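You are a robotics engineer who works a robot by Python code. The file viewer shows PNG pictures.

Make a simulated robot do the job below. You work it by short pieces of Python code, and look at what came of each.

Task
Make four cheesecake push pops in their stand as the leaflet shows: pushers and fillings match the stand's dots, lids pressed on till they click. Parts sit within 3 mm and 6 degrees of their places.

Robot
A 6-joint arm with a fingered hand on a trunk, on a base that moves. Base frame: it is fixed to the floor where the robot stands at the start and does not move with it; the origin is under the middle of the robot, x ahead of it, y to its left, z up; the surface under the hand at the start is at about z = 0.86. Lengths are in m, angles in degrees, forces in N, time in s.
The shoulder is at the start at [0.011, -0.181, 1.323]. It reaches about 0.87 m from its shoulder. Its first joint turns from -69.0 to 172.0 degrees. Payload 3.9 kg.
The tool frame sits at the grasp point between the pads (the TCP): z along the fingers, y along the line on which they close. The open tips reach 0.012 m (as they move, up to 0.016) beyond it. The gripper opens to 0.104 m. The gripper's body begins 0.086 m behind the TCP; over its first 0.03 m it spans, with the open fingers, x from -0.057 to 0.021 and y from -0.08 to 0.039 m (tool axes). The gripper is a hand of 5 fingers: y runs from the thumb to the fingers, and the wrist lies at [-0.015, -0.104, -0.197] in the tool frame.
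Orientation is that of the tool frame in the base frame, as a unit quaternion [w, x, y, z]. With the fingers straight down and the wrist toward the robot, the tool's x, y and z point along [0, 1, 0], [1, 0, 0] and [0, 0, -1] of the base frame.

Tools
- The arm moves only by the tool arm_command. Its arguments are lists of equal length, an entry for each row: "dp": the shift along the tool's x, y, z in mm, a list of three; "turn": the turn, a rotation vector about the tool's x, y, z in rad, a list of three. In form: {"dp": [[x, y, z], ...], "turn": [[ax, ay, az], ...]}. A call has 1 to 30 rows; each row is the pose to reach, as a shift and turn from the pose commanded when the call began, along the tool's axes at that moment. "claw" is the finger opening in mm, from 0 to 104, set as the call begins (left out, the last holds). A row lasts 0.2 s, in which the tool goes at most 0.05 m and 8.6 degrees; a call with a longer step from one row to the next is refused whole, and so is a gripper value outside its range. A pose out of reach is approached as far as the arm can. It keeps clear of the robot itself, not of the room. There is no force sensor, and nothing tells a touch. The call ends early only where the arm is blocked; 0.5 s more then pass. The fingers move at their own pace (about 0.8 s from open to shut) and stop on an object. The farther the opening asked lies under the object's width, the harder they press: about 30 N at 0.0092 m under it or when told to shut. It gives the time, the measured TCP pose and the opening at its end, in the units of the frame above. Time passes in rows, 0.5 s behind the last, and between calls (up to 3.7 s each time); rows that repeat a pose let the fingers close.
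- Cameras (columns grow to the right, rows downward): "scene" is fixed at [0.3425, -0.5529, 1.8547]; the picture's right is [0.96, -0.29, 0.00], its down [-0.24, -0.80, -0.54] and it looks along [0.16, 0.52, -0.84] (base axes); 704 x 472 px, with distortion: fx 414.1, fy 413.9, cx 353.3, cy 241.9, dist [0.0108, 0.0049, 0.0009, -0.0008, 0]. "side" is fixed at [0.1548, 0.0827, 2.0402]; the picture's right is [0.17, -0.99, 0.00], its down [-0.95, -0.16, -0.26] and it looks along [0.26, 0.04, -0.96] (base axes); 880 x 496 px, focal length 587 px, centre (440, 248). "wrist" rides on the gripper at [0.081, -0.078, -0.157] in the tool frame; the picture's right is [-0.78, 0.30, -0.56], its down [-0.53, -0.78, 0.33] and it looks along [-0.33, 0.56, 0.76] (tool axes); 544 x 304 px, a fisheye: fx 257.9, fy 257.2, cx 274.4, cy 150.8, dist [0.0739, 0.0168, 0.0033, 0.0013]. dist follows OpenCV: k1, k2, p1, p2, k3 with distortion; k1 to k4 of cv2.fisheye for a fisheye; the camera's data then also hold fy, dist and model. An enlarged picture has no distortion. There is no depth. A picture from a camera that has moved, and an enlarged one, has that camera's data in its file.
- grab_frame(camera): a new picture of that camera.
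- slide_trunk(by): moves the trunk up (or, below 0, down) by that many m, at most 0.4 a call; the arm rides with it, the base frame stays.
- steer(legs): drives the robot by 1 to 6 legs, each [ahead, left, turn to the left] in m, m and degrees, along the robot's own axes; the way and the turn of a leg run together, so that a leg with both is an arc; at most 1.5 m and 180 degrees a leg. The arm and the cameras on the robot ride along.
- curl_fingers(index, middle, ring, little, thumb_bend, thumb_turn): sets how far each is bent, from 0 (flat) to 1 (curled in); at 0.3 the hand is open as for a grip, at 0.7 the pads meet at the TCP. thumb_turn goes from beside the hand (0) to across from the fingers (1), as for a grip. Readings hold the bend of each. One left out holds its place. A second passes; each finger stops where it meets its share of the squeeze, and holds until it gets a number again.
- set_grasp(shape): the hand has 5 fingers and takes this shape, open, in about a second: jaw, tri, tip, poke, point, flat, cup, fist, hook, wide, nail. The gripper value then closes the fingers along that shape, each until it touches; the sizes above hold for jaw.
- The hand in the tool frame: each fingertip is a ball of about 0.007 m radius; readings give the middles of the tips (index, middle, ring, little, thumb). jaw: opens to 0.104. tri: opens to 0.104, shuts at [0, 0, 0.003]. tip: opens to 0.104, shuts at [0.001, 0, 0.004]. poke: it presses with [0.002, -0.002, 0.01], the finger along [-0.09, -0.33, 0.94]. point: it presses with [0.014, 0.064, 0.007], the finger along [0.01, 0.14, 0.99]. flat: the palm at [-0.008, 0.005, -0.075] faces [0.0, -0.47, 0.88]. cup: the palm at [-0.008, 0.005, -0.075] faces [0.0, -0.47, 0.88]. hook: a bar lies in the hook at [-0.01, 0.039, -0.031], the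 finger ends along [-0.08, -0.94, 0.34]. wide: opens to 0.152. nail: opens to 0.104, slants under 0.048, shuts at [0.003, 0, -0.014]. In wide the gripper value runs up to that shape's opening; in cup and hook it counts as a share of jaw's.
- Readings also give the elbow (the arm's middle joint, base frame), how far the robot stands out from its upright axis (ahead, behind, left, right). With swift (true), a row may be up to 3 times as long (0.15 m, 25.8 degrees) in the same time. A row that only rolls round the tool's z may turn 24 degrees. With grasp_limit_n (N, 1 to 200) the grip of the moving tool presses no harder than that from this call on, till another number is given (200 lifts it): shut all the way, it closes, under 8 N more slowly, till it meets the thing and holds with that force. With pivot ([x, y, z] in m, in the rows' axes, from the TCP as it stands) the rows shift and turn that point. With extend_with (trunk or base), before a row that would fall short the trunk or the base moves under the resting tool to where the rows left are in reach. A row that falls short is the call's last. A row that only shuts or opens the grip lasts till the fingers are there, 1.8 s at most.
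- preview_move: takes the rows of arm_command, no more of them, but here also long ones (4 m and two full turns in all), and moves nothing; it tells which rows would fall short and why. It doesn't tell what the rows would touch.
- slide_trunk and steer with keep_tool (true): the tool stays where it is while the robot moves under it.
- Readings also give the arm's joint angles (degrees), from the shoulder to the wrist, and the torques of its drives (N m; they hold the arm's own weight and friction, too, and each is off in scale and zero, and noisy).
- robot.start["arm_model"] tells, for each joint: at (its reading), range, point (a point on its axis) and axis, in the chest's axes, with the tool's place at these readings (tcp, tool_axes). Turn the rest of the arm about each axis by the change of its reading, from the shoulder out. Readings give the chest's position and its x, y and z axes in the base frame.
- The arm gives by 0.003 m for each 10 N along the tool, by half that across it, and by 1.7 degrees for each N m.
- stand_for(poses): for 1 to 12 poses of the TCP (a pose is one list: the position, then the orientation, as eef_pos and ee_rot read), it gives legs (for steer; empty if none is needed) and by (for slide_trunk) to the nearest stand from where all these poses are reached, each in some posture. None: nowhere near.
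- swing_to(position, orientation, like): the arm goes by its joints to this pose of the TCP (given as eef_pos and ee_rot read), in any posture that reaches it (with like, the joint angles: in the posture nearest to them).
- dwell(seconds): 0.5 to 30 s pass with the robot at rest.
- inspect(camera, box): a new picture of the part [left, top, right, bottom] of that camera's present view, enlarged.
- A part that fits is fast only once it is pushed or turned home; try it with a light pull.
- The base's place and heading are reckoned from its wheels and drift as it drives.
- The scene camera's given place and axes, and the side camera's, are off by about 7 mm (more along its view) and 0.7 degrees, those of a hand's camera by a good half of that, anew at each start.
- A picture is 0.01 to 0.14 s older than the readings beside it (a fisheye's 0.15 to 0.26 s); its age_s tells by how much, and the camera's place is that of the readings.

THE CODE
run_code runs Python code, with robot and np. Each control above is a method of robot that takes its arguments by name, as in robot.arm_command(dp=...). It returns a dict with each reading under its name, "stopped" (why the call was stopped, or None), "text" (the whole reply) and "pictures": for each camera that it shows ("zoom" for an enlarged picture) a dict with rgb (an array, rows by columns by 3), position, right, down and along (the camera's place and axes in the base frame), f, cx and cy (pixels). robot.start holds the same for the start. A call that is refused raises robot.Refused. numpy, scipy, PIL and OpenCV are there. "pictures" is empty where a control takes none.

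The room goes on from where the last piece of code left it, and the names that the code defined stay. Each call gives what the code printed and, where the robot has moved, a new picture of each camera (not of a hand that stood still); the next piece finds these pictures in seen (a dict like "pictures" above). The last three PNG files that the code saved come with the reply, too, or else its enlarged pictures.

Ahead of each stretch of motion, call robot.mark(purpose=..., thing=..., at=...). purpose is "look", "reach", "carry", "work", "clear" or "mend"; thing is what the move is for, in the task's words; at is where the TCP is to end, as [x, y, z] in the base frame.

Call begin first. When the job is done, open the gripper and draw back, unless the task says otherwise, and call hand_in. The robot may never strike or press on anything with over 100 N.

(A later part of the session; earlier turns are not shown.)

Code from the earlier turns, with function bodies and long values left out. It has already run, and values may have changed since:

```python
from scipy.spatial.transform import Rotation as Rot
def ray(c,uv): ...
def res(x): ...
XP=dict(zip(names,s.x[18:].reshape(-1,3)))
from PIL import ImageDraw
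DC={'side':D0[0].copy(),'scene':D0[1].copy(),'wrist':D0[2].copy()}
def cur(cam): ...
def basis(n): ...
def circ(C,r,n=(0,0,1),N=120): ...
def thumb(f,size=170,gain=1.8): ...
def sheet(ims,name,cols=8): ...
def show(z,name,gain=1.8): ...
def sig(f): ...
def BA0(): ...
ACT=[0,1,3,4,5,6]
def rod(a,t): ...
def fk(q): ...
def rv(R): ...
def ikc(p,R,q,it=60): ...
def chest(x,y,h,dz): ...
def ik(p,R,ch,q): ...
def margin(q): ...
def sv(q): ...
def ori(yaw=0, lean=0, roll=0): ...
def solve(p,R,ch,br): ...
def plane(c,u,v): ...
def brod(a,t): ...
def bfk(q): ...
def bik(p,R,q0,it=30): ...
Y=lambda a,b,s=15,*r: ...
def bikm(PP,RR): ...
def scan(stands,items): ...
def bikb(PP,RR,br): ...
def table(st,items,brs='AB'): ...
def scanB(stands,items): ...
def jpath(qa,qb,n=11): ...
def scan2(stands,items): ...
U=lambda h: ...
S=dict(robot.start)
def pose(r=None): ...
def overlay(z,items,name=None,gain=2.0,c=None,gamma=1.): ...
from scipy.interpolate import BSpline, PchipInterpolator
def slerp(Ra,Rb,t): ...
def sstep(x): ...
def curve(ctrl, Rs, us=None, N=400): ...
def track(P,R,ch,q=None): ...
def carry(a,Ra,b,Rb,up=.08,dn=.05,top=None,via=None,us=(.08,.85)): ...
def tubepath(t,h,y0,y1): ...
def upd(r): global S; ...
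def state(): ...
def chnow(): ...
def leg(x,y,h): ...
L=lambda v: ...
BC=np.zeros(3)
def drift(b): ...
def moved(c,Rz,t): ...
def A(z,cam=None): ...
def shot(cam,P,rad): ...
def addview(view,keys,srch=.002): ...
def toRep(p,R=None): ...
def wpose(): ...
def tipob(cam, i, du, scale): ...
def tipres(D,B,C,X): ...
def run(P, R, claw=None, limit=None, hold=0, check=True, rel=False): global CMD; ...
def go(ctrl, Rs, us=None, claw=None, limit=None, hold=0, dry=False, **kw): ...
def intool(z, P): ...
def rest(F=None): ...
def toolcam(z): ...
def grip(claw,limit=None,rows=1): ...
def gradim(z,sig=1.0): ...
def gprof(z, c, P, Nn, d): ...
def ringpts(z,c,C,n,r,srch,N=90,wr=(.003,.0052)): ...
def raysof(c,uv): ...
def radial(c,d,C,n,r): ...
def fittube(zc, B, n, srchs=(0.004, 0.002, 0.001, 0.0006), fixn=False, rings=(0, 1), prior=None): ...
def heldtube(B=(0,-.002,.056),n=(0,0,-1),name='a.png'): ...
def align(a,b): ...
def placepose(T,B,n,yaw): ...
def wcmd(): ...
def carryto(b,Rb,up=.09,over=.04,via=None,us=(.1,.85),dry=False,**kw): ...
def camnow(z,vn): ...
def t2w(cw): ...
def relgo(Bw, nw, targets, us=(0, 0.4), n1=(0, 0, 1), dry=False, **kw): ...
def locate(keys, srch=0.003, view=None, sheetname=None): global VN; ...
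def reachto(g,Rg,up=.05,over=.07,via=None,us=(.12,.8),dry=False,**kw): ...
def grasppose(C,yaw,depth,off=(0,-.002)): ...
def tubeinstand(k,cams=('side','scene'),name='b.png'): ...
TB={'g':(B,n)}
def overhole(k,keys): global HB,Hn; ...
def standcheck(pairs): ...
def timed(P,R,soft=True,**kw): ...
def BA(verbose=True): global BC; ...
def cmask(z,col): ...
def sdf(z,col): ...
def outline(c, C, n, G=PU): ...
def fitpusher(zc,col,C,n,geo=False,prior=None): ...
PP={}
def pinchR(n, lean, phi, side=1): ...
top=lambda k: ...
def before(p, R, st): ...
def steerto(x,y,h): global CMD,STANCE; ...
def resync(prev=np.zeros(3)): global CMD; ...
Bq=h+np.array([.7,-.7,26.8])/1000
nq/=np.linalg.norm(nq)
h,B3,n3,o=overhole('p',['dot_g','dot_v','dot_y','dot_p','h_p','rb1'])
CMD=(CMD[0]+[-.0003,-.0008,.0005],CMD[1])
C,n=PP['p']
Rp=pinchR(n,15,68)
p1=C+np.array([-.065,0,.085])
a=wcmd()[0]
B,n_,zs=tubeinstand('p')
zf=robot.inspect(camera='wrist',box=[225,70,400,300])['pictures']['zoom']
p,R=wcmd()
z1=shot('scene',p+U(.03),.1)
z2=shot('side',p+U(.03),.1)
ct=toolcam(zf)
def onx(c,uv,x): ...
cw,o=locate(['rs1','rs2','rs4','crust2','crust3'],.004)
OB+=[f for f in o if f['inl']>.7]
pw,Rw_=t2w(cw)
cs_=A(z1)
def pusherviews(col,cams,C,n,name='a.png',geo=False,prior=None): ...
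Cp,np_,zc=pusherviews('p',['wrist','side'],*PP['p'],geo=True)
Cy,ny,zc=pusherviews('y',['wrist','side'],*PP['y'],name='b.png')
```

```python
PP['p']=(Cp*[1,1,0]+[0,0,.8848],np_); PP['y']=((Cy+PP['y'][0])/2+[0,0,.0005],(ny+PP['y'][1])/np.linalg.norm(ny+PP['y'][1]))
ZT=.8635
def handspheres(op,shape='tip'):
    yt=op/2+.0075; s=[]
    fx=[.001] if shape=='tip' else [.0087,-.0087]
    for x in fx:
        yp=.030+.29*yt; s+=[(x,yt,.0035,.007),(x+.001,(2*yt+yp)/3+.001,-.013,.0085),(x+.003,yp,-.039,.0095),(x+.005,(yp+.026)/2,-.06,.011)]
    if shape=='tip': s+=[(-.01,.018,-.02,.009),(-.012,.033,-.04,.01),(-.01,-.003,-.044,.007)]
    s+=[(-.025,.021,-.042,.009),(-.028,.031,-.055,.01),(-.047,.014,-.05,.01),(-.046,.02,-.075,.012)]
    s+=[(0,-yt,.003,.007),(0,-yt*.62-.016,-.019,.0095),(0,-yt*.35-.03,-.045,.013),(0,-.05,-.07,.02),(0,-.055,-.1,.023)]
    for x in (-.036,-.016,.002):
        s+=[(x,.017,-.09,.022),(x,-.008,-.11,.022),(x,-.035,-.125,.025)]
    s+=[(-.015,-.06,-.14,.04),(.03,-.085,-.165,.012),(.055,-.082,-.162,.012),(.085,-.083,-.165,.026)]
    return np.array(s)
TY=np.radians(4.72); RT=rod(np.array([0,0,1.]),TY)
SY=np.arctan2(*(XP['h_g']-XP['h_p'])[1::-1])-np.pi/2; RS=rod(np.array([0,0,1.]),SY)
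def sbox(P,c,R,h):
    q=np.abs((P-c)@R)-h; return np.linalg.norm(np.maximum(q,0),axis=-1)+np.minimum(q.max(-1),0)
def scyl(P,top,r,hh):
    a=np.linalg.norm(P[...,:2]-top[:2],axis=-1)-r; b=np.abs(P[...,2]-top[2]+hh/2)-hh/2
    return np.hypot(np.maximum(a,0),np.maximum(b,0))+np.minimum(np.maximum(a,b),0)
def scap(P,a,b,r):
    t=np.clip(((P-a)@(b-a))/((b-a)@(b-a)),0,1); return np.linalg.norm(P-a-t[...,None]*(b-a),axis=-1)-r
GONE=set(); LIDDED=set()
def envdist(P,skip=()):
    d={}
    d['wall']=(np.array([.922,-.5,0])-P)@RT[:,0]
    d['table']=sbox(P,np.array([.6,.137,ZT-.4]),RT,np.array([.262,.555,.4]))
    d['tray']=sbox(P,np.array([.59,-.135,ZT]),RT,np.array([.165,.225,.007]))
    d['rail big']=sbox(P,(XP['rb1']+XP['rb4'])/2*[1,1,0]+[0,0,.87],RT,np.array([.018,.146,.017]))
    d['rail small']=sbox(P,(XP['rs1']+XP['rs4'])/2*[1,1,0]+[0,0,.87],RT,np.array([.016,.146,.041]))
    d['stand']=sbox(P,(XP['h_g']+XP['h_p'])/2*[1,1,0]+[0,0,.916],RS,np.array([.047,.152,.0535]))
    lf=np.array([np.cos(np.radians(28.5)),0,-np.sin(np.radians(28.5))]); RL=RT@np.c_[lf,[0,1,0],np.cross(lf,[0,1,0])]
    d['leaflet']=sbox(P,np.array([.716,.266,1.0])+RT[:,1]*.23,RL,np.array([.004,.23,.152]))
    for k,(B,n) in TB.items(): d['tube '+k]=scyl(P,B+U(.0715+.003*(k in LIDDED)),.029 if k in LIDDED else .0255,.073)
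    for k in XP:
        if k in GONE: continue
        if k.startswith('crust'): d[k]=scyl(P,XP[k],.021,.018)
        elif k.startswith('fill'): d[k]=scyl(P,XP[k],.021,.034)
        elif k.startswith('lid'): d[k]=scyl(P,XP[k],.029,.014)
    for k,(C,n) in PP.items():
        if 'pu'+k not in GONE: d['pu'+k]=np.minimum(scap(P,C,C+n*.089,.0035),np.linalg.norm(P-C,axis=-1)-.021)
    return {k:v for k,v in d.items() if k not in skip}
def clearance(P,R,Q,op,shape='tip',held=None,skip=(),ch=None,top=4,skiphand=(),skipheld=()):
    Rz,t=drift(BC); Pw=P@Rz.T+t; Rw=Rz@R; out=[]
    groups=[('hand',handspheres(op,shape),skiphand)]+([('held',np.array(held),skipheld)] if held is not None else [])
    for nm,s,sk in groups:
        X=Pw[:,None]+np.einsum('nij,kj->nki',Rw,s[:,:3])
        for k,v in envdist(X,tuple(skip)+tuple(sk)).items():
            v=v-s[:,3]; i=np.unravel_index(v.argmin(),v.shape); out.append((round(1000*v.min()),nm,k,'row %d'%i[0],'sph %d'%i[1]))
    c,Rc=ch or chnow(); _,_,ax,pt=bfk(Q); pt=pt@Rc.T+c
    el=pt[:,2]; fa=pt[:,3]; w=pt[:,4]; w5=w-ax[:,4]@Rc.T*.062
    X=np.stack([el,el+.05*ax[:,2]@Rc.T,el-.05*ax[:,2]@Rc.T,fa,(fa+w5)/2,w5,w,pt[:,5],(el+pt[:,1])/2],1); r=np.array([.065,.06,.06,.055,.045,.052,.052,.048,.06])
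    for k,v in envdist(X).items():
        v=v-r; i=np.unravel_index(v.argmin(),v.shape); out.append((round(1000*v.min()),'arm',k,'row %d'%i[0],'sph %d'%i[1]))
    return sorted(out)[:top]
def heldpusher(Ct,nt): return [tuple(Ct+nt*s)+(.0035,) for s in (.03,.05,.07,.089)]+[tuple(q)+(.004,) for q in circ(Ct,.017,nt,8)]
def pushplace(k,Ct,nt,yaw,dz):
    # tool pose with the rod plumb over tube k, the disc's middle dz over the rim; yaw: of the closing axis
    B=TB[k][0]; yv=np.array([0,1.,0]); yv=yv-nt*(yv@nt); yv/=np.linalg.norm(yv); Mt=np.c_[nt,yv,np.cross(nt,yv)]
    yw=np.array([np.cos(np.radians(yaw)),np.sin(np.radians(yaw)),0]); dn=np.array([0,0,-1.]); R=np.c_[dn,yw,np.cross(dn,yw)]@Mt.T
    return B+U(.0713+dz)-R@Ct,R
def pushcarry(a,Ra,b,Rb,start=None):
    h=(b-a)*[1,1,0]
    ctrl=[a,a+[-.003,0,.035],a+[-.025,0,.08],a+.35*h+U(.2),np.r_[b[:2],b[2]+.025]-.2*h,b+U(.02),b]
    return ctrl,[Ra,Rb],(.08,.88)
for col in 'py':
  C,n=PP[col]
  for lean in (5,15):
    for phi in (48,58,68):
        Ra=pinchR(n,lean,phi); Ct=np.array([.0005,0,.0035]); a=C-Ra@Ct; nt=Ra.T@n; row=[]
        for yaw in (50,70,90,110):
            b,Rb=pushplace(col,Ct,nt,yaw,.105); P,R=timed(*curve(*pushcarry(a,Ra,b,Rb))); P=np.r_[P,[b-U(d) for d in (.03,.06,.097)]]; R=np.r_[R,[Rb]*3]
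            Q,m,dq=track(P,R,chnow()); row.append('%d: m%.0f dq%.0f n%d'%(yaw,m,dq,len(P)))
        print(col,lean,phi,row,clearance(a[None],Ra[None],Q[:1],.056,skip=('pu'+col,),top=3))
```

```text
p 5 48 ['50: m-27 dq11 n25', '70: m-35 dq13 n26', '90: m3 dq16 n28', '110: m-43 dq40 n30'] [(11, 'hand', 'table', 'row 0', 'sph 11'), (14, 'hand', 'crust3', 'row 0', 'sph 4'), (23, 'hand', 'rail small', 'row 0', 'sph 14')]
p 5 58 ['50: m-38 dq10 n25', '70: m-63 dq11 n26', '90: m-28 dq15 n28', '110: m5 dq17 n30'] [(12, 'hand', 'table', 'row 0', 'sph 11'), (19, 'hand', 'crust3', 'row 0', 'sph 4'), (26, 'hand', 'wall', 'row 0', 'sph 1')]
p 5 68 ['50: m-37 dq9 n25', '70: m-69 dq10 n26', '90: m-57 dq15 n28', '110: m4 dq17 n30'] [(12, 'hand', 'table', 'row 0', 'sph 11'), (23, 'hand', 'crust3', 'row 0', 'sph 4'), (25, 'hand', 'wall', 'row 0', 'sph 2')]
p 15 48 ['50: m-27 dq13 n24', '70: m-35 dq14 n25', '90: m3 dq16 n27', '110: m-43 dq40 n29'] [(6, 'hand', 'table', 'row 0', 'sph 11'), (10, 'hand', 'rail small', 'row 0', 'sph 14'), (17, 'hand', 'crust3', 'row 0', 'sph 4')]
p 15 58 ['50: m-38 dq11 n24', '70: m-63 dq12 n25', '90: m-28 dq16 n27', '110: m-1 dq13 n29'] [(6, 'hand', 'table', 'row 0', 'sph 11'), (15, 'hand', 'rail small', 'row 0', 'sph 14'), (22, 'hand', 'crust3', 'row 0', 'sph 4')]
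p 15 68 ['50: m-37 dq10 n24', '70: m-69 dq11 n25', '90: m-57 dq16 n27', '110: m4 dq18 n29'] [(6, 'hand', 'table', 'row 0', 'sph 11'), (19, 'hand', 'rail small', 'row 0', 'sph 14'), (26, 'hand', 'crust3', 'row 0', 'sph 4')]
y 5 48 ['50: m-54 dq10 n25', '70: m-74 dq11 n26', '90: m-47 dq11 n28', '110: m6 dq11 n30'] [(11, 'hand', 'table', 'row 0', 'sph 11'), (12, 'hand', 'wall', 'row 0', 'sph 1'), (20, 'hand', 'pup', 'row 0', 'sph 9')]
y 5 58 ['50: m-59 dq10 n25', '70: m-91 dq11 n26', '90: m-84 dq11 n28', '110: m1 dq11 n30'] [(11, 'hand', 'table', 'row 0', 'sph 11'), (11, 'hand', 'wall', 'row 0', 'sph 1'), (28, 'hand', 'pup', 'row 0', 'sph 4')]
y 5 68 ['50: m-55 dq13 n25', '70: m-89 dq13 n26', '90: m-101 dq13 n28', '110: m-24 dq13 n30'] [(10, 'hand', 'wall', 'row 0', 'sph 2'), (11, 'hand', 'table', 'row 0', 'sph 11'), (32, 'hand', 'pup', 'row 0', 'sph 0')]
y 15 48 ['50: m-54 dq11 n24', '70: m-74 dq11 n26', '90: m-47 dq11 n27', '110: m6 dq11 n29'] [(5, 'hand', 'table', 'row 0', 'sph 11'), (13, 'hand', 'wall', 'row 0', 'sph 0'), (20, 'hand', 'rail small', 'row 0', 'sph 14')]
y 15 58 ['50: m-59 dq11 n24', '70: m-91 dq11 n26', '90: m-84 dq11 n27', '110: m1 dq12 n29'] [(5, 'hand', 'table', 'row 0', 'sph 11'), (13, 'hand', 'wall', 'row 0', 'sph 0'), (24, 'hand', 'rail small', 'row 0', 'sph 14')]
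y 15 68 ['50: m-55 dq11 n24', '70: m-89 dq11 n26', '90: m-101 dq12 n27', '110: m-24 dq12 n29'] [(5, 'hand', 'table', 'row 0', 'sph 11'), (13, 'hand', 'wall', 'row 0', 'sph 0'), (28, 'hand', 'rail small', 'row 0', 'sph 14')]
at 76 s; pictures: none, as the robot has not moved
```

```python
c_,Rc_=chnow()
for k in 'pyvg':
  for phi in (48,63):
    nt=np.array([np.sin(np.radians(phi)),0,np.cos(np.radians(phi))]); ys=list(range(80,181,15)); out=[]
    for dz in (.008,.105):
        ps=[pushplace(k,np.array([.0005,0,.0035]),nt,y,dz) for y in ys]
        q,m,pt=bikb(np.array([Rc_.T@(p-c_) for p,R in ps]),np.array([Rc_.T@R for p,R in ps]),'B'); out.append((q,m))
    print(k,phi)
    for i,y in enumerate(ys): print('   ',y,np.round(out[0][0][i,ACT]).astype(int),int(out[0][1][i]),np.round(out[1][0][i,ACT]).astype(int),int(out[1][1][i]))
```

```text
p 48
    80 [  7 -22 116 -38 -65 -49] 0 [ 20 -25 122 -41 -81 -59] -2
    95 [  5 -15 124 -18 -70 -62] 8 [ 19 -17 130 -21 -89 -67] 6
    110 [  2  -1 129   4 -74 -67] 14 [ 17  -1 136   4 -95 -65] 8
    125 [  0  17 131  28 -71 -67] 13 [ 12  22 138  32 -87 -57] 5
    140 [ -1  34 129  52 -63 -73] 15 [  8  45 135  58 -68 -59] 8
    155 [  1  45 122  76 -61 -89] 21 [  9  57 128  83 -61 -77] 15
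    170 [   9   46  113   92  -72 -107] 31 [ 17  55 118 100 -73 -96] 25
p 63
    80 [  1 -26 111 -55 -45 -46] -2 [ 12 -33 120 -52 -58 -63] -10
    95 [ -2 -21 121 -27 -48 -70] 1 [ 10 -27 130 -29 -66 -80] -3
    110 [ -5  -8 129  -2 -55 -80] 14 [  8 -11 138  -5 -76 -81] 6
    125 [ -8  11 131  21 -54 -80] 12 [  3  16 141  21 -72 -71] 3
    140 [-11  33 130  46 -45 -84] 14 [-36 115 118 -76 -22  98] 26
    155 [  -9   50  124   80  -39 -104] 19 [ -8  71 132  82 -29 -85] 11
    170 [  -1   53  113  105  -53 -127] 30 [   3   68  120  114  -47 -117] 23
y 48
    80 [ 14 -28 103 -47 -60 -43] -4 [ 25 -31 109 -49 -73 -52] -8
    95 [ 12 -24 112 -27 -64 -62] 0 [ 24 -27 118 -30 -80 -67] -3
    110 [ 11 -15 119  -6 -72 -74] 8 [ 23 -17 124  -9 -89 -74] 6
    125 [ 10  -2 122  16 -77 -78] 21 [ 22  -2 128  15 -94 -73] 16
    140 [ 11  12 121  39 -78 -83] 23 [ 22  14 127  41 -91 -72] 16
    155 [ 14  22 116  60 -78 -92] 28 [ 23  26 122  64 -87 -80] 22
    170 [  20   27  107   76  -85 -105] 29 [ 28  31 113  81 -90 -93] 24
y 63
    80 [  8 -29  97 -66 -44 -35] -6 [ 17 -36 106 -63 -54 -52] -13
    95 [  5 -28 109 -38 -43 -66] -5 [ 15 -35 117 -38 -58 -77] -11
    110 [  3 -20 118 -10 -52 -86] 2 [ 14 -25 126 -15 -70 -89] -1
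    125 [  2  -6 123  14 -59 -91] 16 [ 13  -8 131  10 -78 -87] 12
    140 [  2  11 123  38 -60 -95] 20 [ 12  13 131  37 -75 -83] 12
    155 [   5   25  119   64  -60 -105] 25 [ 13  31 127  64 -67 -90] 17
    170 [  11   32  109   85  -68 -120] 34 [  18   38  117   87  -70 -105] 26
v 48
    80 [ 21 -30  88 -56 -57 -32] -7 [ 30 -34  94 -55 -69 -42] -10
    95 [ 18 -29  98 -35 -58 -56] -5 [ 28 -32 104 -37 -72 -61] -8
    110 [ 17 -23 106 -14 -65 -73] 0 [ 28 -25 111 -18 -81 -74] -2
    125 [ 18 -13 110   7 -74 -83] 9 [ 28 -15 115   4 -89 -80] 7
    140 [ 19  -3 110  28 -80 -90] 20 [ 29  -3 116  27 -94 -82] 19
    155 [ 23   7 106  47 -84 -97] 29 [ 32   8 112  48 -95 -87] 20
    170 [  28   12   98   63  -90 -108] 24 [ 36  14 104  66 -98 -96] 17
v 63
    80 [ 16 -31  82 -77 -45 -22] -7 [ 23 -36  90 -71 -53 -39] -13
    95 [ 12 -31  94 -51 -38 -53] -8 [ 20 -37 103 -48 -51 -66] -14
    110 [ 10 -27 105 -19 -46 -83] -4 [ 19 -32 113 -23 -61 -87] -9
    125 [ 10 -17 112   6 -57 -96] 5 [ 20 -20 119   0 -73 -94] 2
    140 [  11   -4  114   29  -64 -102] 19 [ 21  -5 121  25 -79 -94] 17
    155 [  14    8  110   52  -68 -109] 31 [ 22  10 118  50 -79 -97] 25
    170 [  20   16  102   72  -76 -120] 39 [  27   19  110   72  -82 -107] 33
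g 48
    80 [ 31 -30  69 -62 -56 -19] -7 [ 39 -34  76 -59 -67 -29] -10
    95 [ 27 -30  81 -43 -53 -45] -7 [ 35 -33  87 -43 -66 -51] -10
    110 [ 25 -27  90 -21 -58 -68] -3 [ 34 -29  96 -23 -72 -69] -6
    125 [ 25 -20  96   0 -67 -83] 2 [ 35 -22 101  -3 -81 -80] 0
    140 [ 27 -12  97  19 -75 -93] 11 [ 36 -13 102  17 -88 -87] 10
    155 [  31   -4   94   38  -82 -102] 19 [ 39  -4  99  37 -93 -93] 19
    170 [  37    2   85   53  -89 -113] 25 [  44    3   91   53  -98 -102] 17
g 63
    80 [ 27 -30  63 -84 -49  -8] -7 [ 33 -35  72 -77 -56 -25] -12
    95 [ 21 -31  77 -64 -37 -36] -8 [ 28 -37  85 -57 -48 -51] -13
    110 [ 18 -30  89 -30 -39 -73] -7 [ 26 -35  97 -31 -53 -79] -11
    125 [ 18 -23  98  -1 -50 -96] 0 [ 26 -27 105  -7 -65 -94] -3
    140 [  19  -13  102   21  -61 -106] 9 [ 28 -16 109  16 -75 -99] 7
    155 [  23   -3   99   43  -69 -114] 20 [  30   -4  106   39  -80 -104] 19
    170 [  29    5   91   61  -77 -124] 28 [  35    5   99   60  -85 -111] 28
at 76 s; pictures: none, as the robot has not moved
```

```python
def plan(ctrl,Rs,us=None,op=.054,shape='tip',held=None,skip=(),skiphand=(),skipheld=(),verbose=False,**kw):
    P,R=timed(*curve([CMD[0]]+[toRep(c) for c in ctrl],[CMD[1]]+[toRep([0,0,0],r)[1] for r in Rs],us),**kw)
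    Q,m,dq=track(P,R,chnow(),np.array(S['joint angles'],float))
    print('rows',len(P),'margin %.1f step %.1f'%(m,dq),'end',np.round(Q[-1,ACT])); print('  clear',clearance(P,R,Q,op,shape,held,skip,skiphand=skiphand,skipheld=skipheld))
    if verbose: print(np.round(np.c_[P*1000,Q[:,ACT]]).astype(int))
    return P,R
CT=np.array([.0005,0,.0035])
C,n=PP['p']; Ra=pinchR(n,7,50); g=C-Ra@CT
P,R=plan([g+[-.02,-.01,.055],g+[-.003,-.004,.03],g],[Ra],us=(0,.6),skip=('pup',),v=.02,op=.056)
run(P,R,claw=56); print(S['fingertips'])
def inhand(col,Ct,nt,name='a.png',rad=.068):
    cur('wrist'); p,R=rest(); Rz,t=drift(BC); z=shot('wrist',Rz@(p+R@(Ct+nt*.03))+t,rad); c=toolcam(z)
    C,n,G,inl=fitpusher([(z,c)],col,Ct,nt)
    im=overlay(z,[('ball',t,.007) for t in np.array(S['fingertips'])[[0,4]]],gain=2.2,gamma=.85,c=c); d=ImageDraw.Draw(im); uv,v=outline(c,C,n,G)
    for u in uv[v]: d.point(tuple(u),fill=(0,255,255)); d.point((u[0]+1,u[1]),fill=(0,255,255))
    im.save(name); print('in tool: disc',C*1000,'axis',n,'phi %.1f'%np.degrees(np.arctan2(n[0],n[2])),'inl',inl); return C,n,z
Ct,nt,z=inhand('p',CT,Ra.T@n)
cw,o=locate(['rs1','rs2','crust2'],.004); pw,Rw_=t2w(cw); print('by map',1000*Rw_.T@(C-pw),Rw_.T@n)
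```

```text
rows 9 margin 53.5 step 8.2 end [  7.  42.  59.  10. -30.  80.]
  clear [(10, 'hand', 'table', 'row 8', 'sph 11'), (15, 'hand', 'crust3', 'row 8', 'sph 4'), (20, 'hand', 'rail small', 'row 8', 'sph 14'), (26, 'hand', 'tray', 'row 8', 'sph 11')]
rows 9 margin 53.5 step 8.2
off mm [ 0.718  -1.3492  0.2477] deg [-0.02    0.4058 -0.0107]
t 78.6 pos [ 0.8115 -0.0405  0.8879] z [ 0.1833  0.4342 -0.882 ] yaw -10.7 open 0.0576 q [6.6, 42.6, 0.0, 60.2, 10.0, -30.7, 80.5] base [0.0058, -0.1059, 59.7]
[[0.0, 0.0348, 0.004], [-0.0091, -0.0041, -0.0463], [-0.0246, -0.0075, -0.0549], [-0.036, -0.0078, -0.062], [0.0002, -0.0358, 0.0041]]
in tool: disc [-1.8505  0.9976  5.0613] axis [ 0.7761 -0.005   0.6307] phi 50.9 inl 0.82
located by [('crust2', 0.78)] shift [-1.2 -0.2 -2.1 -0.1 -0.5  0.2] res 0.2
by map [-0.8466 -0.2445  4.9907] [0.7685 0.0018 0.6398]
at 79 s; pictures: scene, wrist, side, a.png
```

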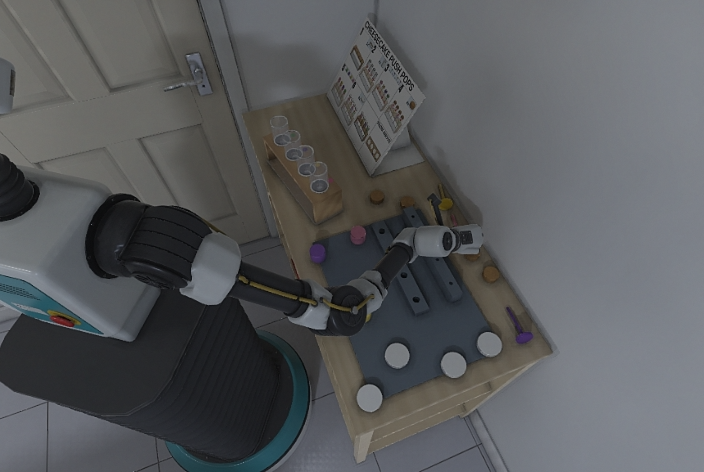

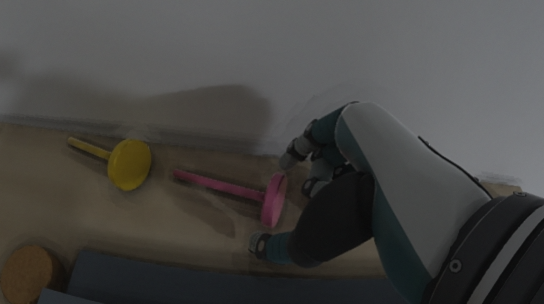

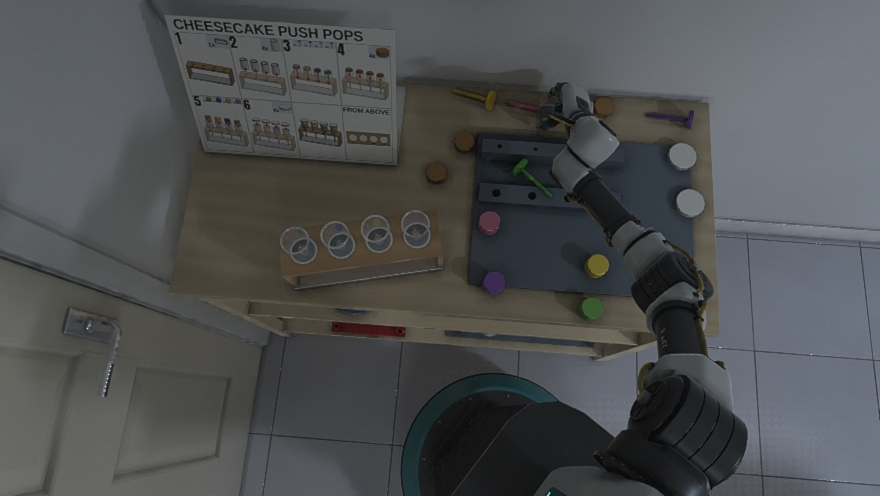

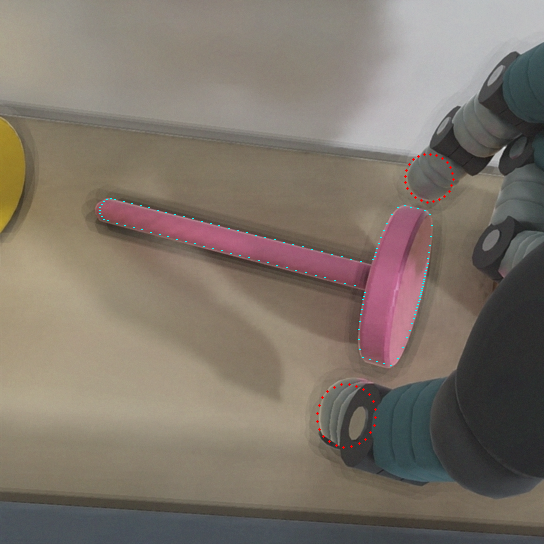

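```python
grip(0,7)
Ct,nt,z=inhand('p',Ct,nt)
b,Rb=pushplace('p',Ct,nt,115,.105)
def pushpath(b,Rb,**kw):
    a,Ra=wcmd(); ctrl,Rs,us=pushcarry(a,Ra,b,Rb); return plan(ctrl[1:],Rs[1:],us,op=.04,held=heldpusher(Ct,nt),**kw)
P,R=pushpath(b,Rb,skip=('pup',),verbose=True)
```

```text
t 80.2 pos [ 0.8116 -0.0406  0.8881] z [ 0.1833  0.4342 -0.882 ] yaw -10.7 open 0.0369 q [6.6, 42.6, 0.0, 60.2, 10.0, -30.7, 80.6] base [0.0058, -0.1059, 59.7]
[[0.0001, 0.0243, 0.004], [-0.0091, -0.0046, -0.0525], [-0.0249, -0.0072, -0.06], [-0.0352, -0.008, -0.0661], [0.0, -0.0278, 0.0032]] [0.56, 0.96, 0.98, 0.99, 0.55, 1.0]
in tool: disc [-2.4002  0.3682  4.354 ] axis [0.7723 0.0006 0.6352] phi 50.6 inl 0.79
rows 27 margin -47.3 step 40.0 end [ 13.   3. 138.  10. -92. -66.]
  clear [(6, 'held', 'table', 'row 0', 'sph 3'), (12, 'held', 'tube p', 'row 26', 'sph 3'), (13, 'held', 'puy', 'row 1', 'sph 3'), (20, 'hand', 'table', 'row 0', 'sph 11')]
[[ 810  -39  896    6   43   61   10  -31   81]
 [ 807  -39  913    4   45   66   11  -34   83]
 [ 800  -39  938   -1   49   73   12  -37   87]
 [ 785  -35  964   -7   54   81   10  -38   90]
 [ 770  -25  986  -12   57   88    7  -39   91]
 [ 756  -16 1003  -16   61   92    4  -39   92]
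 [ 744   -7 1019  -20   65   96    1  -38   93]
 [ 732    2 1033  -24   70   98   -3  -37   96]
 [ 721   11 1046  -33   80  100  -11  -34  110]
 [ 709   20 1058  -35   83  102  -15  -33  110]
 [ 697   28 1069  -37   86  104  -19  -33  110]
 [ 685   37 1080  -35   85  106  -18  -32  101]
 [ 672   45 1090  -22   70  113   -1  -35   61]
 [ 659   54 1099  -24   73  114   -4  -33   61]
 [ 646   63 1108  -20   69  119    5  -36   42]
 [ 632   72 1117  -22   73  120    3  -35   42]
 [ 617   81 1126  -26   80  123    3  -33   42]
 [ 602   90 1134  -26   84  124    0  -34   42]
 [ 585  101 1143  -13   67  131   23  -44    2]
 [ 567  112 1152  -13   69  133   24  -45   -1]
 [ 546  125 1161   -6   62  136   27  -55  -14]
 [ 519  142 1169    5   42  138   30  -74  -37]
 [ 491  159 1171   13   23  140   23  -88  -52]
 [ 471  172 1166   15   10  139   15  -94  -61]
 [ 461  178 1156   14    4  139   11  -93  -65]
 [ 459  179 1149   13    3  138   10  -92  -66]
 [ 459  179 1149   13    3  138   10  -92  -66]]
at 80 s; pictures: scene, wrist, side, a.png
```

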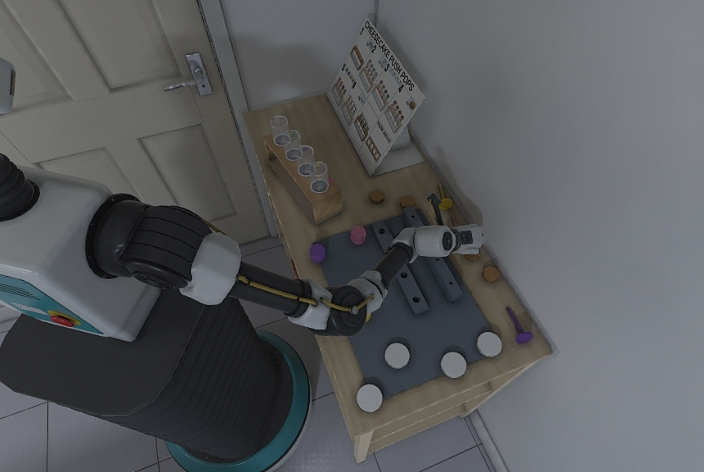

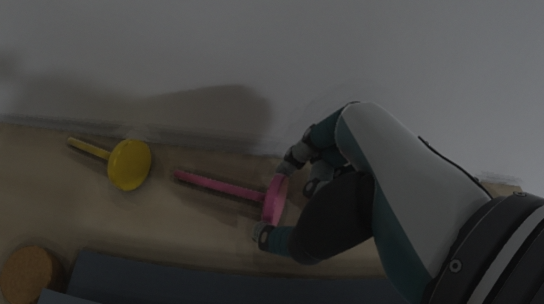

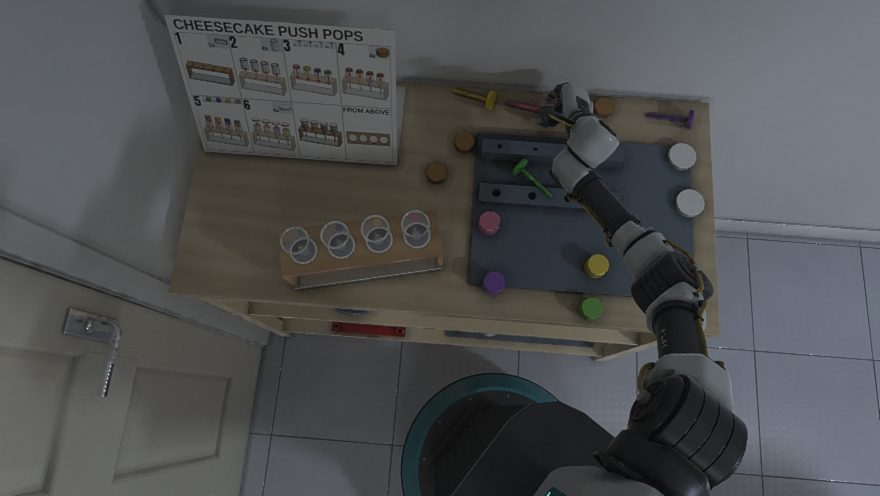

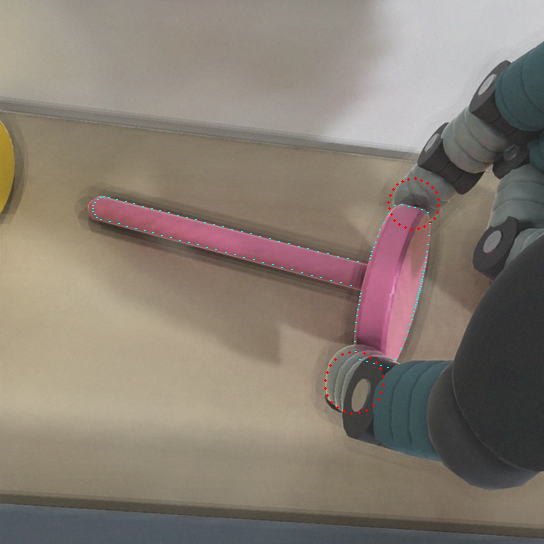

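```python
def ikB(p,R,ch,seed=None):
    if seed is not None:
        q,n=ik(p,R,ch,seed)
        if n<1e-4 and np.abs(q-seed).max()<45: return q
    q,m,_=bikb(np.array([ch[1].T@(p-ch[0])]),np.array([ch[1].T@R]),'B')
    if m[0]<0: raise RuntimeError('no posture for %s (%s)'%(p,np.round(q[0])))
    return ik(p,R,ch,q[0])[0]
def jcurve(poses,ch,q0,N=400):
    qs=[]
    for p,R in poses: qs.append(ikB(p,R,ch,qs[-1] if qs else q0))
    qs=np.array(qs); n=len(qs); k=min(2,n-1) if n!=4 else 3
    kn=np.r_[np.zeros(k),np.linspace(0,1,n-k+1),np.ones(k)]; Q=BSpline(kn,qs,k)(np.linspace(0,1,N))
    P,R,_,_=bfk(Q); return P@ch[1].T+ch[0],ch[1]@R,Q
def jtimed(P,R,Q,v=.04,v0=.008,v1=.005,acc=.009,wmax=7.2,qmax=12,soft=True):
    d=np.linalg.norm(np.diff(P,axis=0),axis=1); a=np.degrees(Rot.from_matrix(R[:-1].transpose(0,2,1)@R[1:]).magnitude()); dq=np.abs(np.diff(Q,axis=0)).max(1)
    e=np.maximum.reduce([d,a/wmax*v,dq/qmax*v,d*0+1e-9]); s=np.r_[0,np.cumsum(e)]; m=(s[1:]+s[:-1])/2
    sp=np.minimum(v,np.minimum(np.sqrt(v0**2*.25+2*acc*m),np.sqrt(v1**2*.25+2*acc*(s[-1]-m))))
    t=np.r_[0,np.cumsum(e/sp)]; n=max(1,int(np.ceil(t[-1]))); x=np.interp(np.arange(1,n+1)*t[-1]/n,t,np.arange(len(P)))
    if soft: x=np.r_[x[:-1],np.interp(s[-1]-.0004,s,np.arange(len(P))),x[-1]]
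    i=np.minimum(x.astype(int),len(P)-2); f=x-i
    return P[i]*(1-f[:,None])+P[i+1]*f[:,None],np.array([slerp(R[j],R[j+1],g) for j,g in zip(i,f)])
def jplan(poses,op=.054,shape='tip',held=None,skip=(),skiphand=(),skipheld=(),verbose=False,**kw):
    ch=chnow(); q0=np.array(S['joint angles'],float)
    P,R=jtimed(*jcurve([CMD]+[toRep(p,r) for p,r in poses],ch,q0),**kw); P[-1],R[-1]=toRep(*poses[-1])
    Q,m,dq=track(P,R,ch,q0)
    print('rows',len(P),'margin %.1f step %.1f'%(m,dq),'end',np.round(Q[-1,ACT])); print('  clear',clearance(P,R,Q,op,shape,held,skip,skiphand=skiphand,skipheld=skipheld))
    if verbose: print(np.round(np.c_[P*1000,Q[:,ACT]]).astype(int))
    return P,R
def pushpath(b,Rb,over=.035,**kw):
    a,Ra=wcmd()
    return jplan([(a+[-.003,0,.03],Ra),(a+[-.02,.01,.075],Ra),(b+U(over)+[.01,-.02,0],Rb),(b+U(.015),Rb),(b,Rb)],op=.04,held=heldpusher(Ct,nt),**kw)
b,Rb=pushplace('p',Ct,nt,113,.103)
P,R=pushpath(b,Rb,skip=('pup',),verbose=True)
def preview(P,R):
    dp=(P[:30]-CMD[0])@CMD[1]*1000; tn=Rot.from_matrix(CMD[1].T@R[:30]).as_rotvec(); print(robot.preview_move(dp=dp.tolist(),turn=tn.tolist())['text'].split('fingertips')[0])
preview(P,R)
```

```text
rows 26 margin 7.7 step 7.4 end [-40. 131. 133. -16. -46.  75.]
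  clear [(6, 'held', 'table', 'row 0', 'sph 3'), (10, 'held', 'tube p', 'row 25', 'sph 3'), (14, 'held', 'puy', 'row 1', 'sph 3'), (20, 'hand', 'table', 'row 0', 'sph 11')]
[[ 811  -40  896    6   43   61   10  -31   81]
 [ 809  -39  914    4   45   66   11  -34   83]
 [ 802  -36  939    0   49   73   12  -38   87]
 [ 802  -32  974   -2   53   79   12  -41   87]
 [ 804  -26 1010   -4   57   83   11  -41   86]
 [ 802  -18 1042   -6   61   87   10  -42   84]
 [ 797   -7 1071   -8   65   91    9  -42   83]
 [ 790    5 1096  -10   68   94    8  -42   81]
 [ 780   18 1120  -11   72   98    8  -42   79]
 [ 767   33 1140  -13   76  101    7  -43   77]
 [ 752   48 1157  -14   79  104    6  -43   74]
 [ 734   63 1172  -16   83  107    5  -43   73]
 [ 715   78 1184  -17   86  110    4  -43   71]
 [ 693   93 1193  -19   90  114    3  -43   69]
 [ 670  107 1199  -20   93  117    2  -43   67]
 [ 645  120 1203  -22   97  120    1  -43   65]
 [ 618  132 1204  -24  101  123    0  -43   64]
 [ 590  143 1203  -25  104  126   -1  -43   62]
 [ 560  151 1200  -27  108  129   -2  -43   61]
 [ 530  158 1194  -29  113  132   -4  -43   60]
 [ 498  163 1186  -31  117  134   -5  -43   59]
 [ 470  167 1175  -33  123  136   -8  -43   61]
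 [ 463  174 1165  -36  128  135  -11  -44   68]
 [ 460  178 1154  -39  131  134  -14  -45   73]
 [ 459  179 1147  -40  131  133  -16  -46   75]
 [ 459  179 1147  -40  131  133  -16  -46   75]]
every row is in reach
at 80 s; pictures: scene, wrist, side
```

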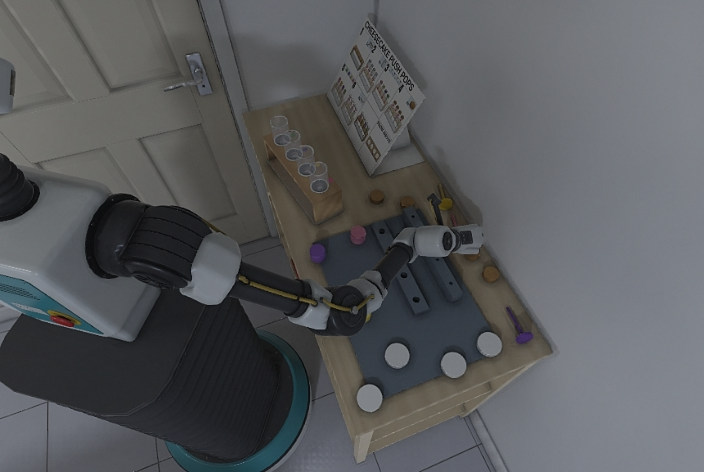

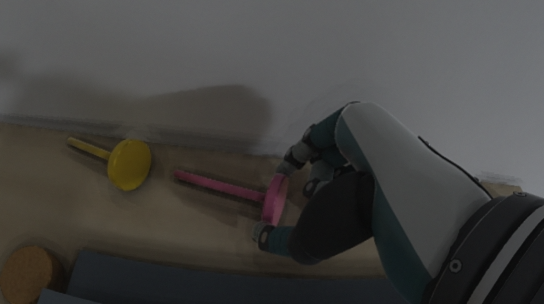

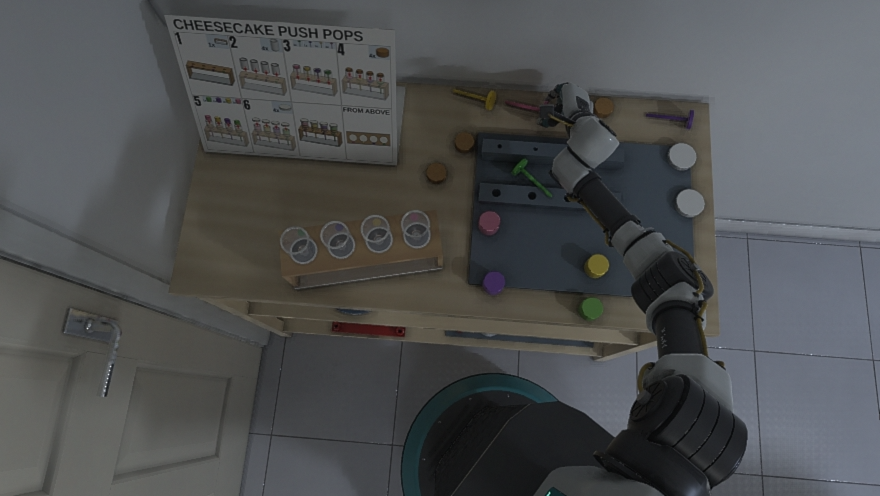

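```python
SB=[[40,10,0,90,0,-80,30],[0,60,0,100,30,-70,60],[15,0,0,125,10,-85,-65]]
def bikb(PP_,RR,br='B'):
    best=None
    for sd in SB:
        q,m,pt=bik(PP_,RR,sd,25); m=np.where((q[:,5]<0)&(q[:,1]<88),m,-99)
        if best is None: best=[q,m,pt]
        else:
            u=m>best[1]+1e-3; best[0][u]=q[u];best[1][u]=m[u];best[2][u]=pt[u]
    return best
P,R=pushpath(b,Rb,over=.03,skip=('pup',),verbose=True); preview(P,R)
```

```text
rows 27 margin 4.6 step 7.8 end [ 14.  -0. 138.   6. -92. -67.]
  clear [(-4, 'held', 'tube p', 'row 19', 'sph 3'), (6, 'held', 'table', 'row 0', 'sph 3'), (9, 'held', 'stand', 'row 15', 'sph 3'), (14, 'held', 'puy', 'row 1', 'sph 3')]
[[ 811  -40  896    6   43   61   10  -31   81]
 [ 809  -39  912    4   45   65   11  -34   83]
 [ 803  -36  936    1   48   72   12  -38   86]
 [ 784  -18  949   -1   49   78   13  -42   84]
 [ 761    5  952    0   47   83   13  -46   77]
 [ 739   25  955    0   45   87   13  -49   69]
 [ 717   44  960    1   43   91   13  -52   62]
 [ 696   61  966    2   41   94   13  -55   54]
 [ 676   76  974    3   39   98   13  -58   47]
 [ 657   90  983    4   37  101   13  -61   39]
 [ 638  103  993    4   35  104   13  -64   32]
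 [ 620  114 1004    5   33  107   13  -67   24]
 [ 604  124 1017    6   31  110   13  -69   16]
 [ 588  133 1030    7   29  114   13  -72    9]
 [ 572  141 1044    8   27  117   13  -75    2]
 [ 558  147 1059    9   25  120   13  -77   -6]
 [ 544  152 1074   10   22  123   13  -80  -13]
 [ 530  157 1090   11   20  126   13  -83  -21]
 [ 517  160 1105   12   18  129   13  -85  -28]
 [ 505  162 1121   13   16  132   13  -88  -36]
 [ 493  164 1137   14   13  134   12  -90  -44]
 [ 481  165 1153   15   10  137   12  -93  -51]
 [ 471  166 1165   15    8  139   11  -95  -58]
 [ 463  172 1166   16    3  139    9  -96  -64]
 [ 460  179 1153   15    0  138    6  -93  -67]
 [ 459  179 1147   14    0  138    6  -92  -67]
 [ 459  179 1147   14    0  138    6  -92  -67]]
every row is in reach
at 80 s; pictures: scene, wrist, side
```

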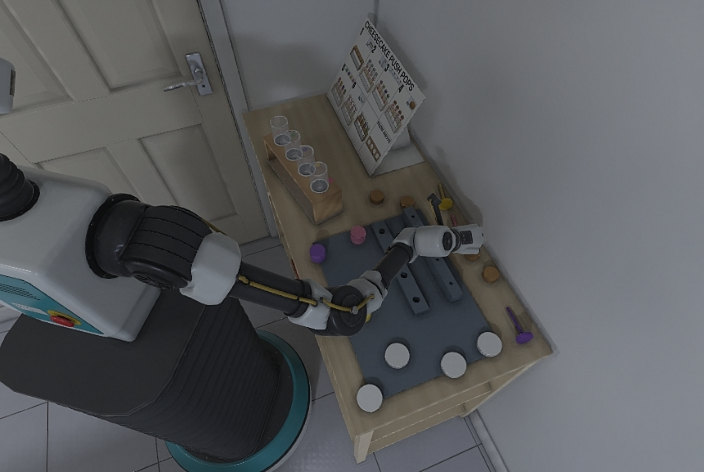

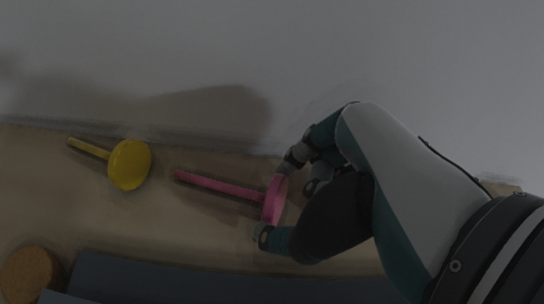

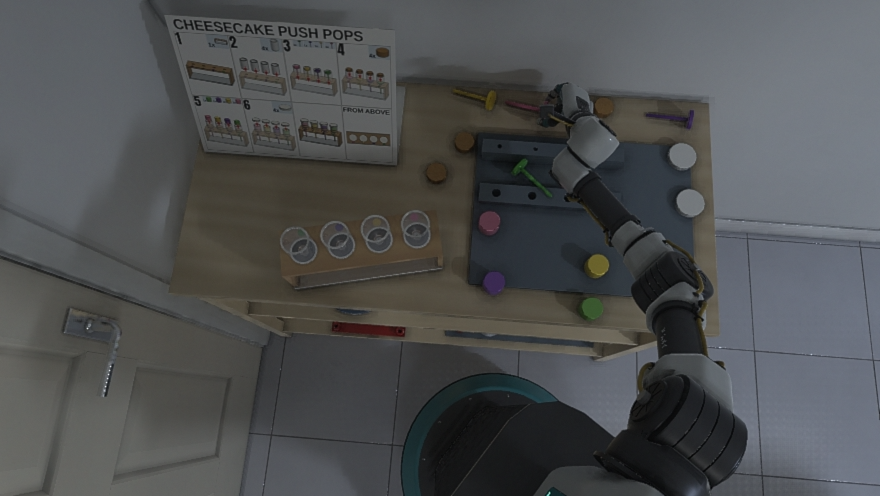

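```python
def midpose(A_,B_,f,d):
    ch=chnow(); qa=ikB(*toRep(*A_),ch); qb=ikB(*toRep(*B_),ch); p,R,_,_=fk(qa+(qb-qa)*f); Rz,t=drift(BC)
    return Rz@(ch[0]+ch[1]@p)+t+np.array(d),Rz@ch[1]@R
def pushpath(b,Rb,over=.03,mid=(.5,[0,0,.1]),**kw):
    a,Ra=wcmd(); A_=(a+[-.02,.01,.075],Ra); B_=(b+U(over)+[.01,-.015,0],Rb)
    return jplan([(a+[-.003,0,.03],Ra),A_,midpose(A_,B_,*mid),B_,(b+U(.015),Rb),(b,Rb)],op=.04,held=heldpusher(Ct,nt),**kw)
P,R=pushpath(b,Rb,skip=('pup',),skipheld=('table',),verbose=True); preview(P,R)
```

```text
rows 27 margin 4.8 step 8.5 end [ 14.  -0. 138.   6. -92. -67.]
  clear [(10, 'held', 'tube p', 'row 18', 'sph 3'), (14, 'held', 'puy', 'row 1', 'sph 3'), (19, 'hand', 'table', 'row 0', 'sph 11'), (20, 'held', 'crust3', 'row 0', 'sph 11')]
[[ 811  -40  896    6   43   61   10  -31   81]
 [ 809  -39  912    4   45   66   11  -34   83]
 [ 803  -36  937    1   48   72   12  -38   86]
 [ 787  -17  958    0   50   79   13  -43   85]
 [ 764   10  974    1   49   85   14  -49   78]
 [ 742   35  989    2   47   90   15  -54   70]
 [ 721   57 1005    4   46   94   16  -59   63]
 [ 700   75 1022    6   44   99   16  -63   55]
 [ 680   90 1038    8   43  102   17  -68   47]
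 [ 660  103 1053   10   41  106   18  -71   40]
 [ 642  113 1066   11   39  109   18  -75   33]
 [ 624  121 1078   12   37  113   18  -78   26]
 [ 607  128 1090   13   35  116   18  -81   19]
 [ 591  134 1100   14   33  118   18  -83   12]
 [ 575  139 1109   15   31  121   18  -85    4]
 [ 560  144 1118   15   29  124   18  -87   -3]
 [ 546  148 1125   16   26  126   17  -89  -10]
 [ 533  152 1132   16   24  128   16  -90  -18]
 [ 520  155 1139   16   21  131   16  -92  -26]
 [ 507  159 1146   16   18  133   15  -93  -34]
 [ 495  162 1154   16   15  135   14  -94  -42]
 [ 483  165 1162   16   11  137   13  -95  -50]
 [ 472  167 1168   16    8  139   11  -96  -58]
 [ 463  174 1167   16    3  139    8  -96  -65]
 [ 460  179 1154   15    0  138    6  -93  -67]
 [ 459  179 1147   14    0  138    6  -92  -67]
 [ 459  179 1147   14    0  138    6  -92  -67]]
every row is in reach
at 80 s; pictures: scene, wrist, side
```

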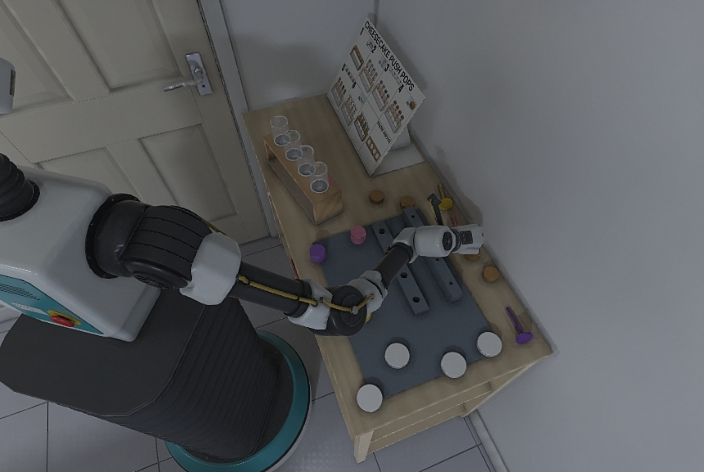

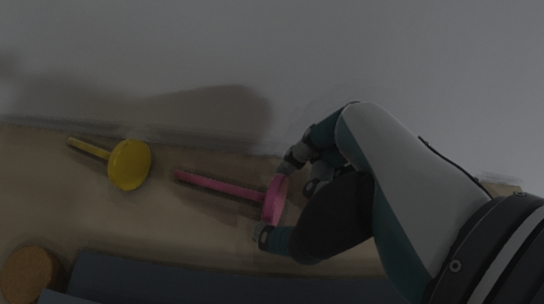

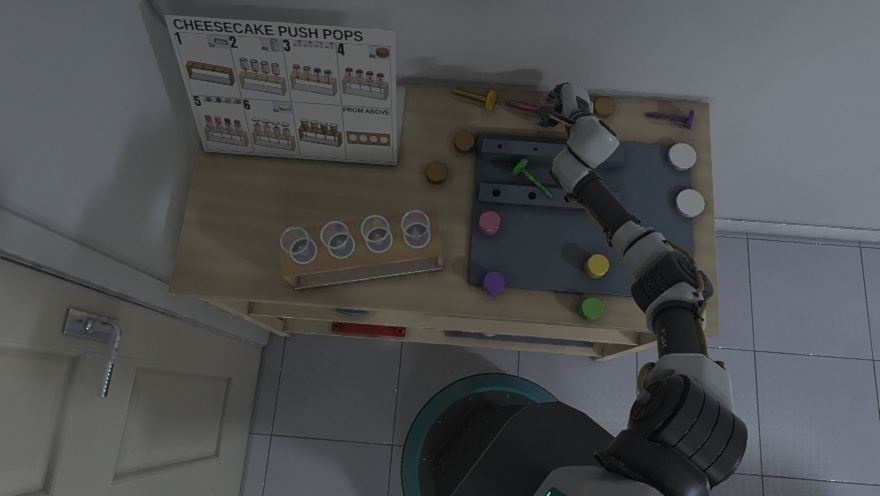

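```python
def pushpath(b,Rb,over=.03,mid=(.5,[0,0,.11]),lift=.1,**kw):
    a,Ra=wcmd(); A_=(a+[-.02,.015,lift],Ra); B_=(b+U(over)+[.01,-.015,0],Rb)
    return jplan([(a+[-.003,0,.035],Ra),A_,midpose(A_,B_,*mid),B_,(b+U(.015),Rb),(b,Rb)],op=.04,held=heldpusher(Ct,nt),**kw)
P,R=pushpath(b,Rb,skip=('pup',),skipheld=('table',))
robot.mark(purpose='carry',thing='pink pusher into the pink tube',at=L(b-U(.095)))
run(P,R); GONE.add('pup')
Ct,nt,z=inhand('p',Ct,nt,rad=.08); print(S['fingertips'])
```

```text
rows 27 margin 4.8 step 8.8 end [ 14.  -0. 138.   6. -92. -67.]
  clear [(10, 'held', 'tube p', 'row 26', 'sph 3'), (15, 'held', 'puy', 'row 1', 'sph 3'), (20, 'hand', 'table', 'row 0', 'sph 11'), (20, 'held', 'crust3', 'row 0', 'sph 11')]
rows 27 margin 4.8 step 8.8
off mm [-0.1485 -1.6637 -1.5786] deg [0.1213 0.3427 0.0937]
t 85.8 pos [0.459  0.1774 1.1453] z [ 0.7077  0.3017 -0.6388] yaw 112.9 open 0.0372 q [13.4, 0.7, 0.0, 138.0, 7.0, -92.2, -66.5] base [0.0058, -0.1059, 59.7]
in tool: disc [-7.9173  7.4054 21.042 ] axis [ 0.8365 -0.0619  0.5444] phi 56.9 inl 0.77
[[0.0001, 0.0243, 0.004], [-0.0091, -0.0028, -0.06], [-0.0247, -0.0054, -0.0649], [-0.037, -0.0047, -0.0719], [0.0, -0.0278, 0.0032]]
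at 86 s; pictures: scene, wrist, side, a.png
```

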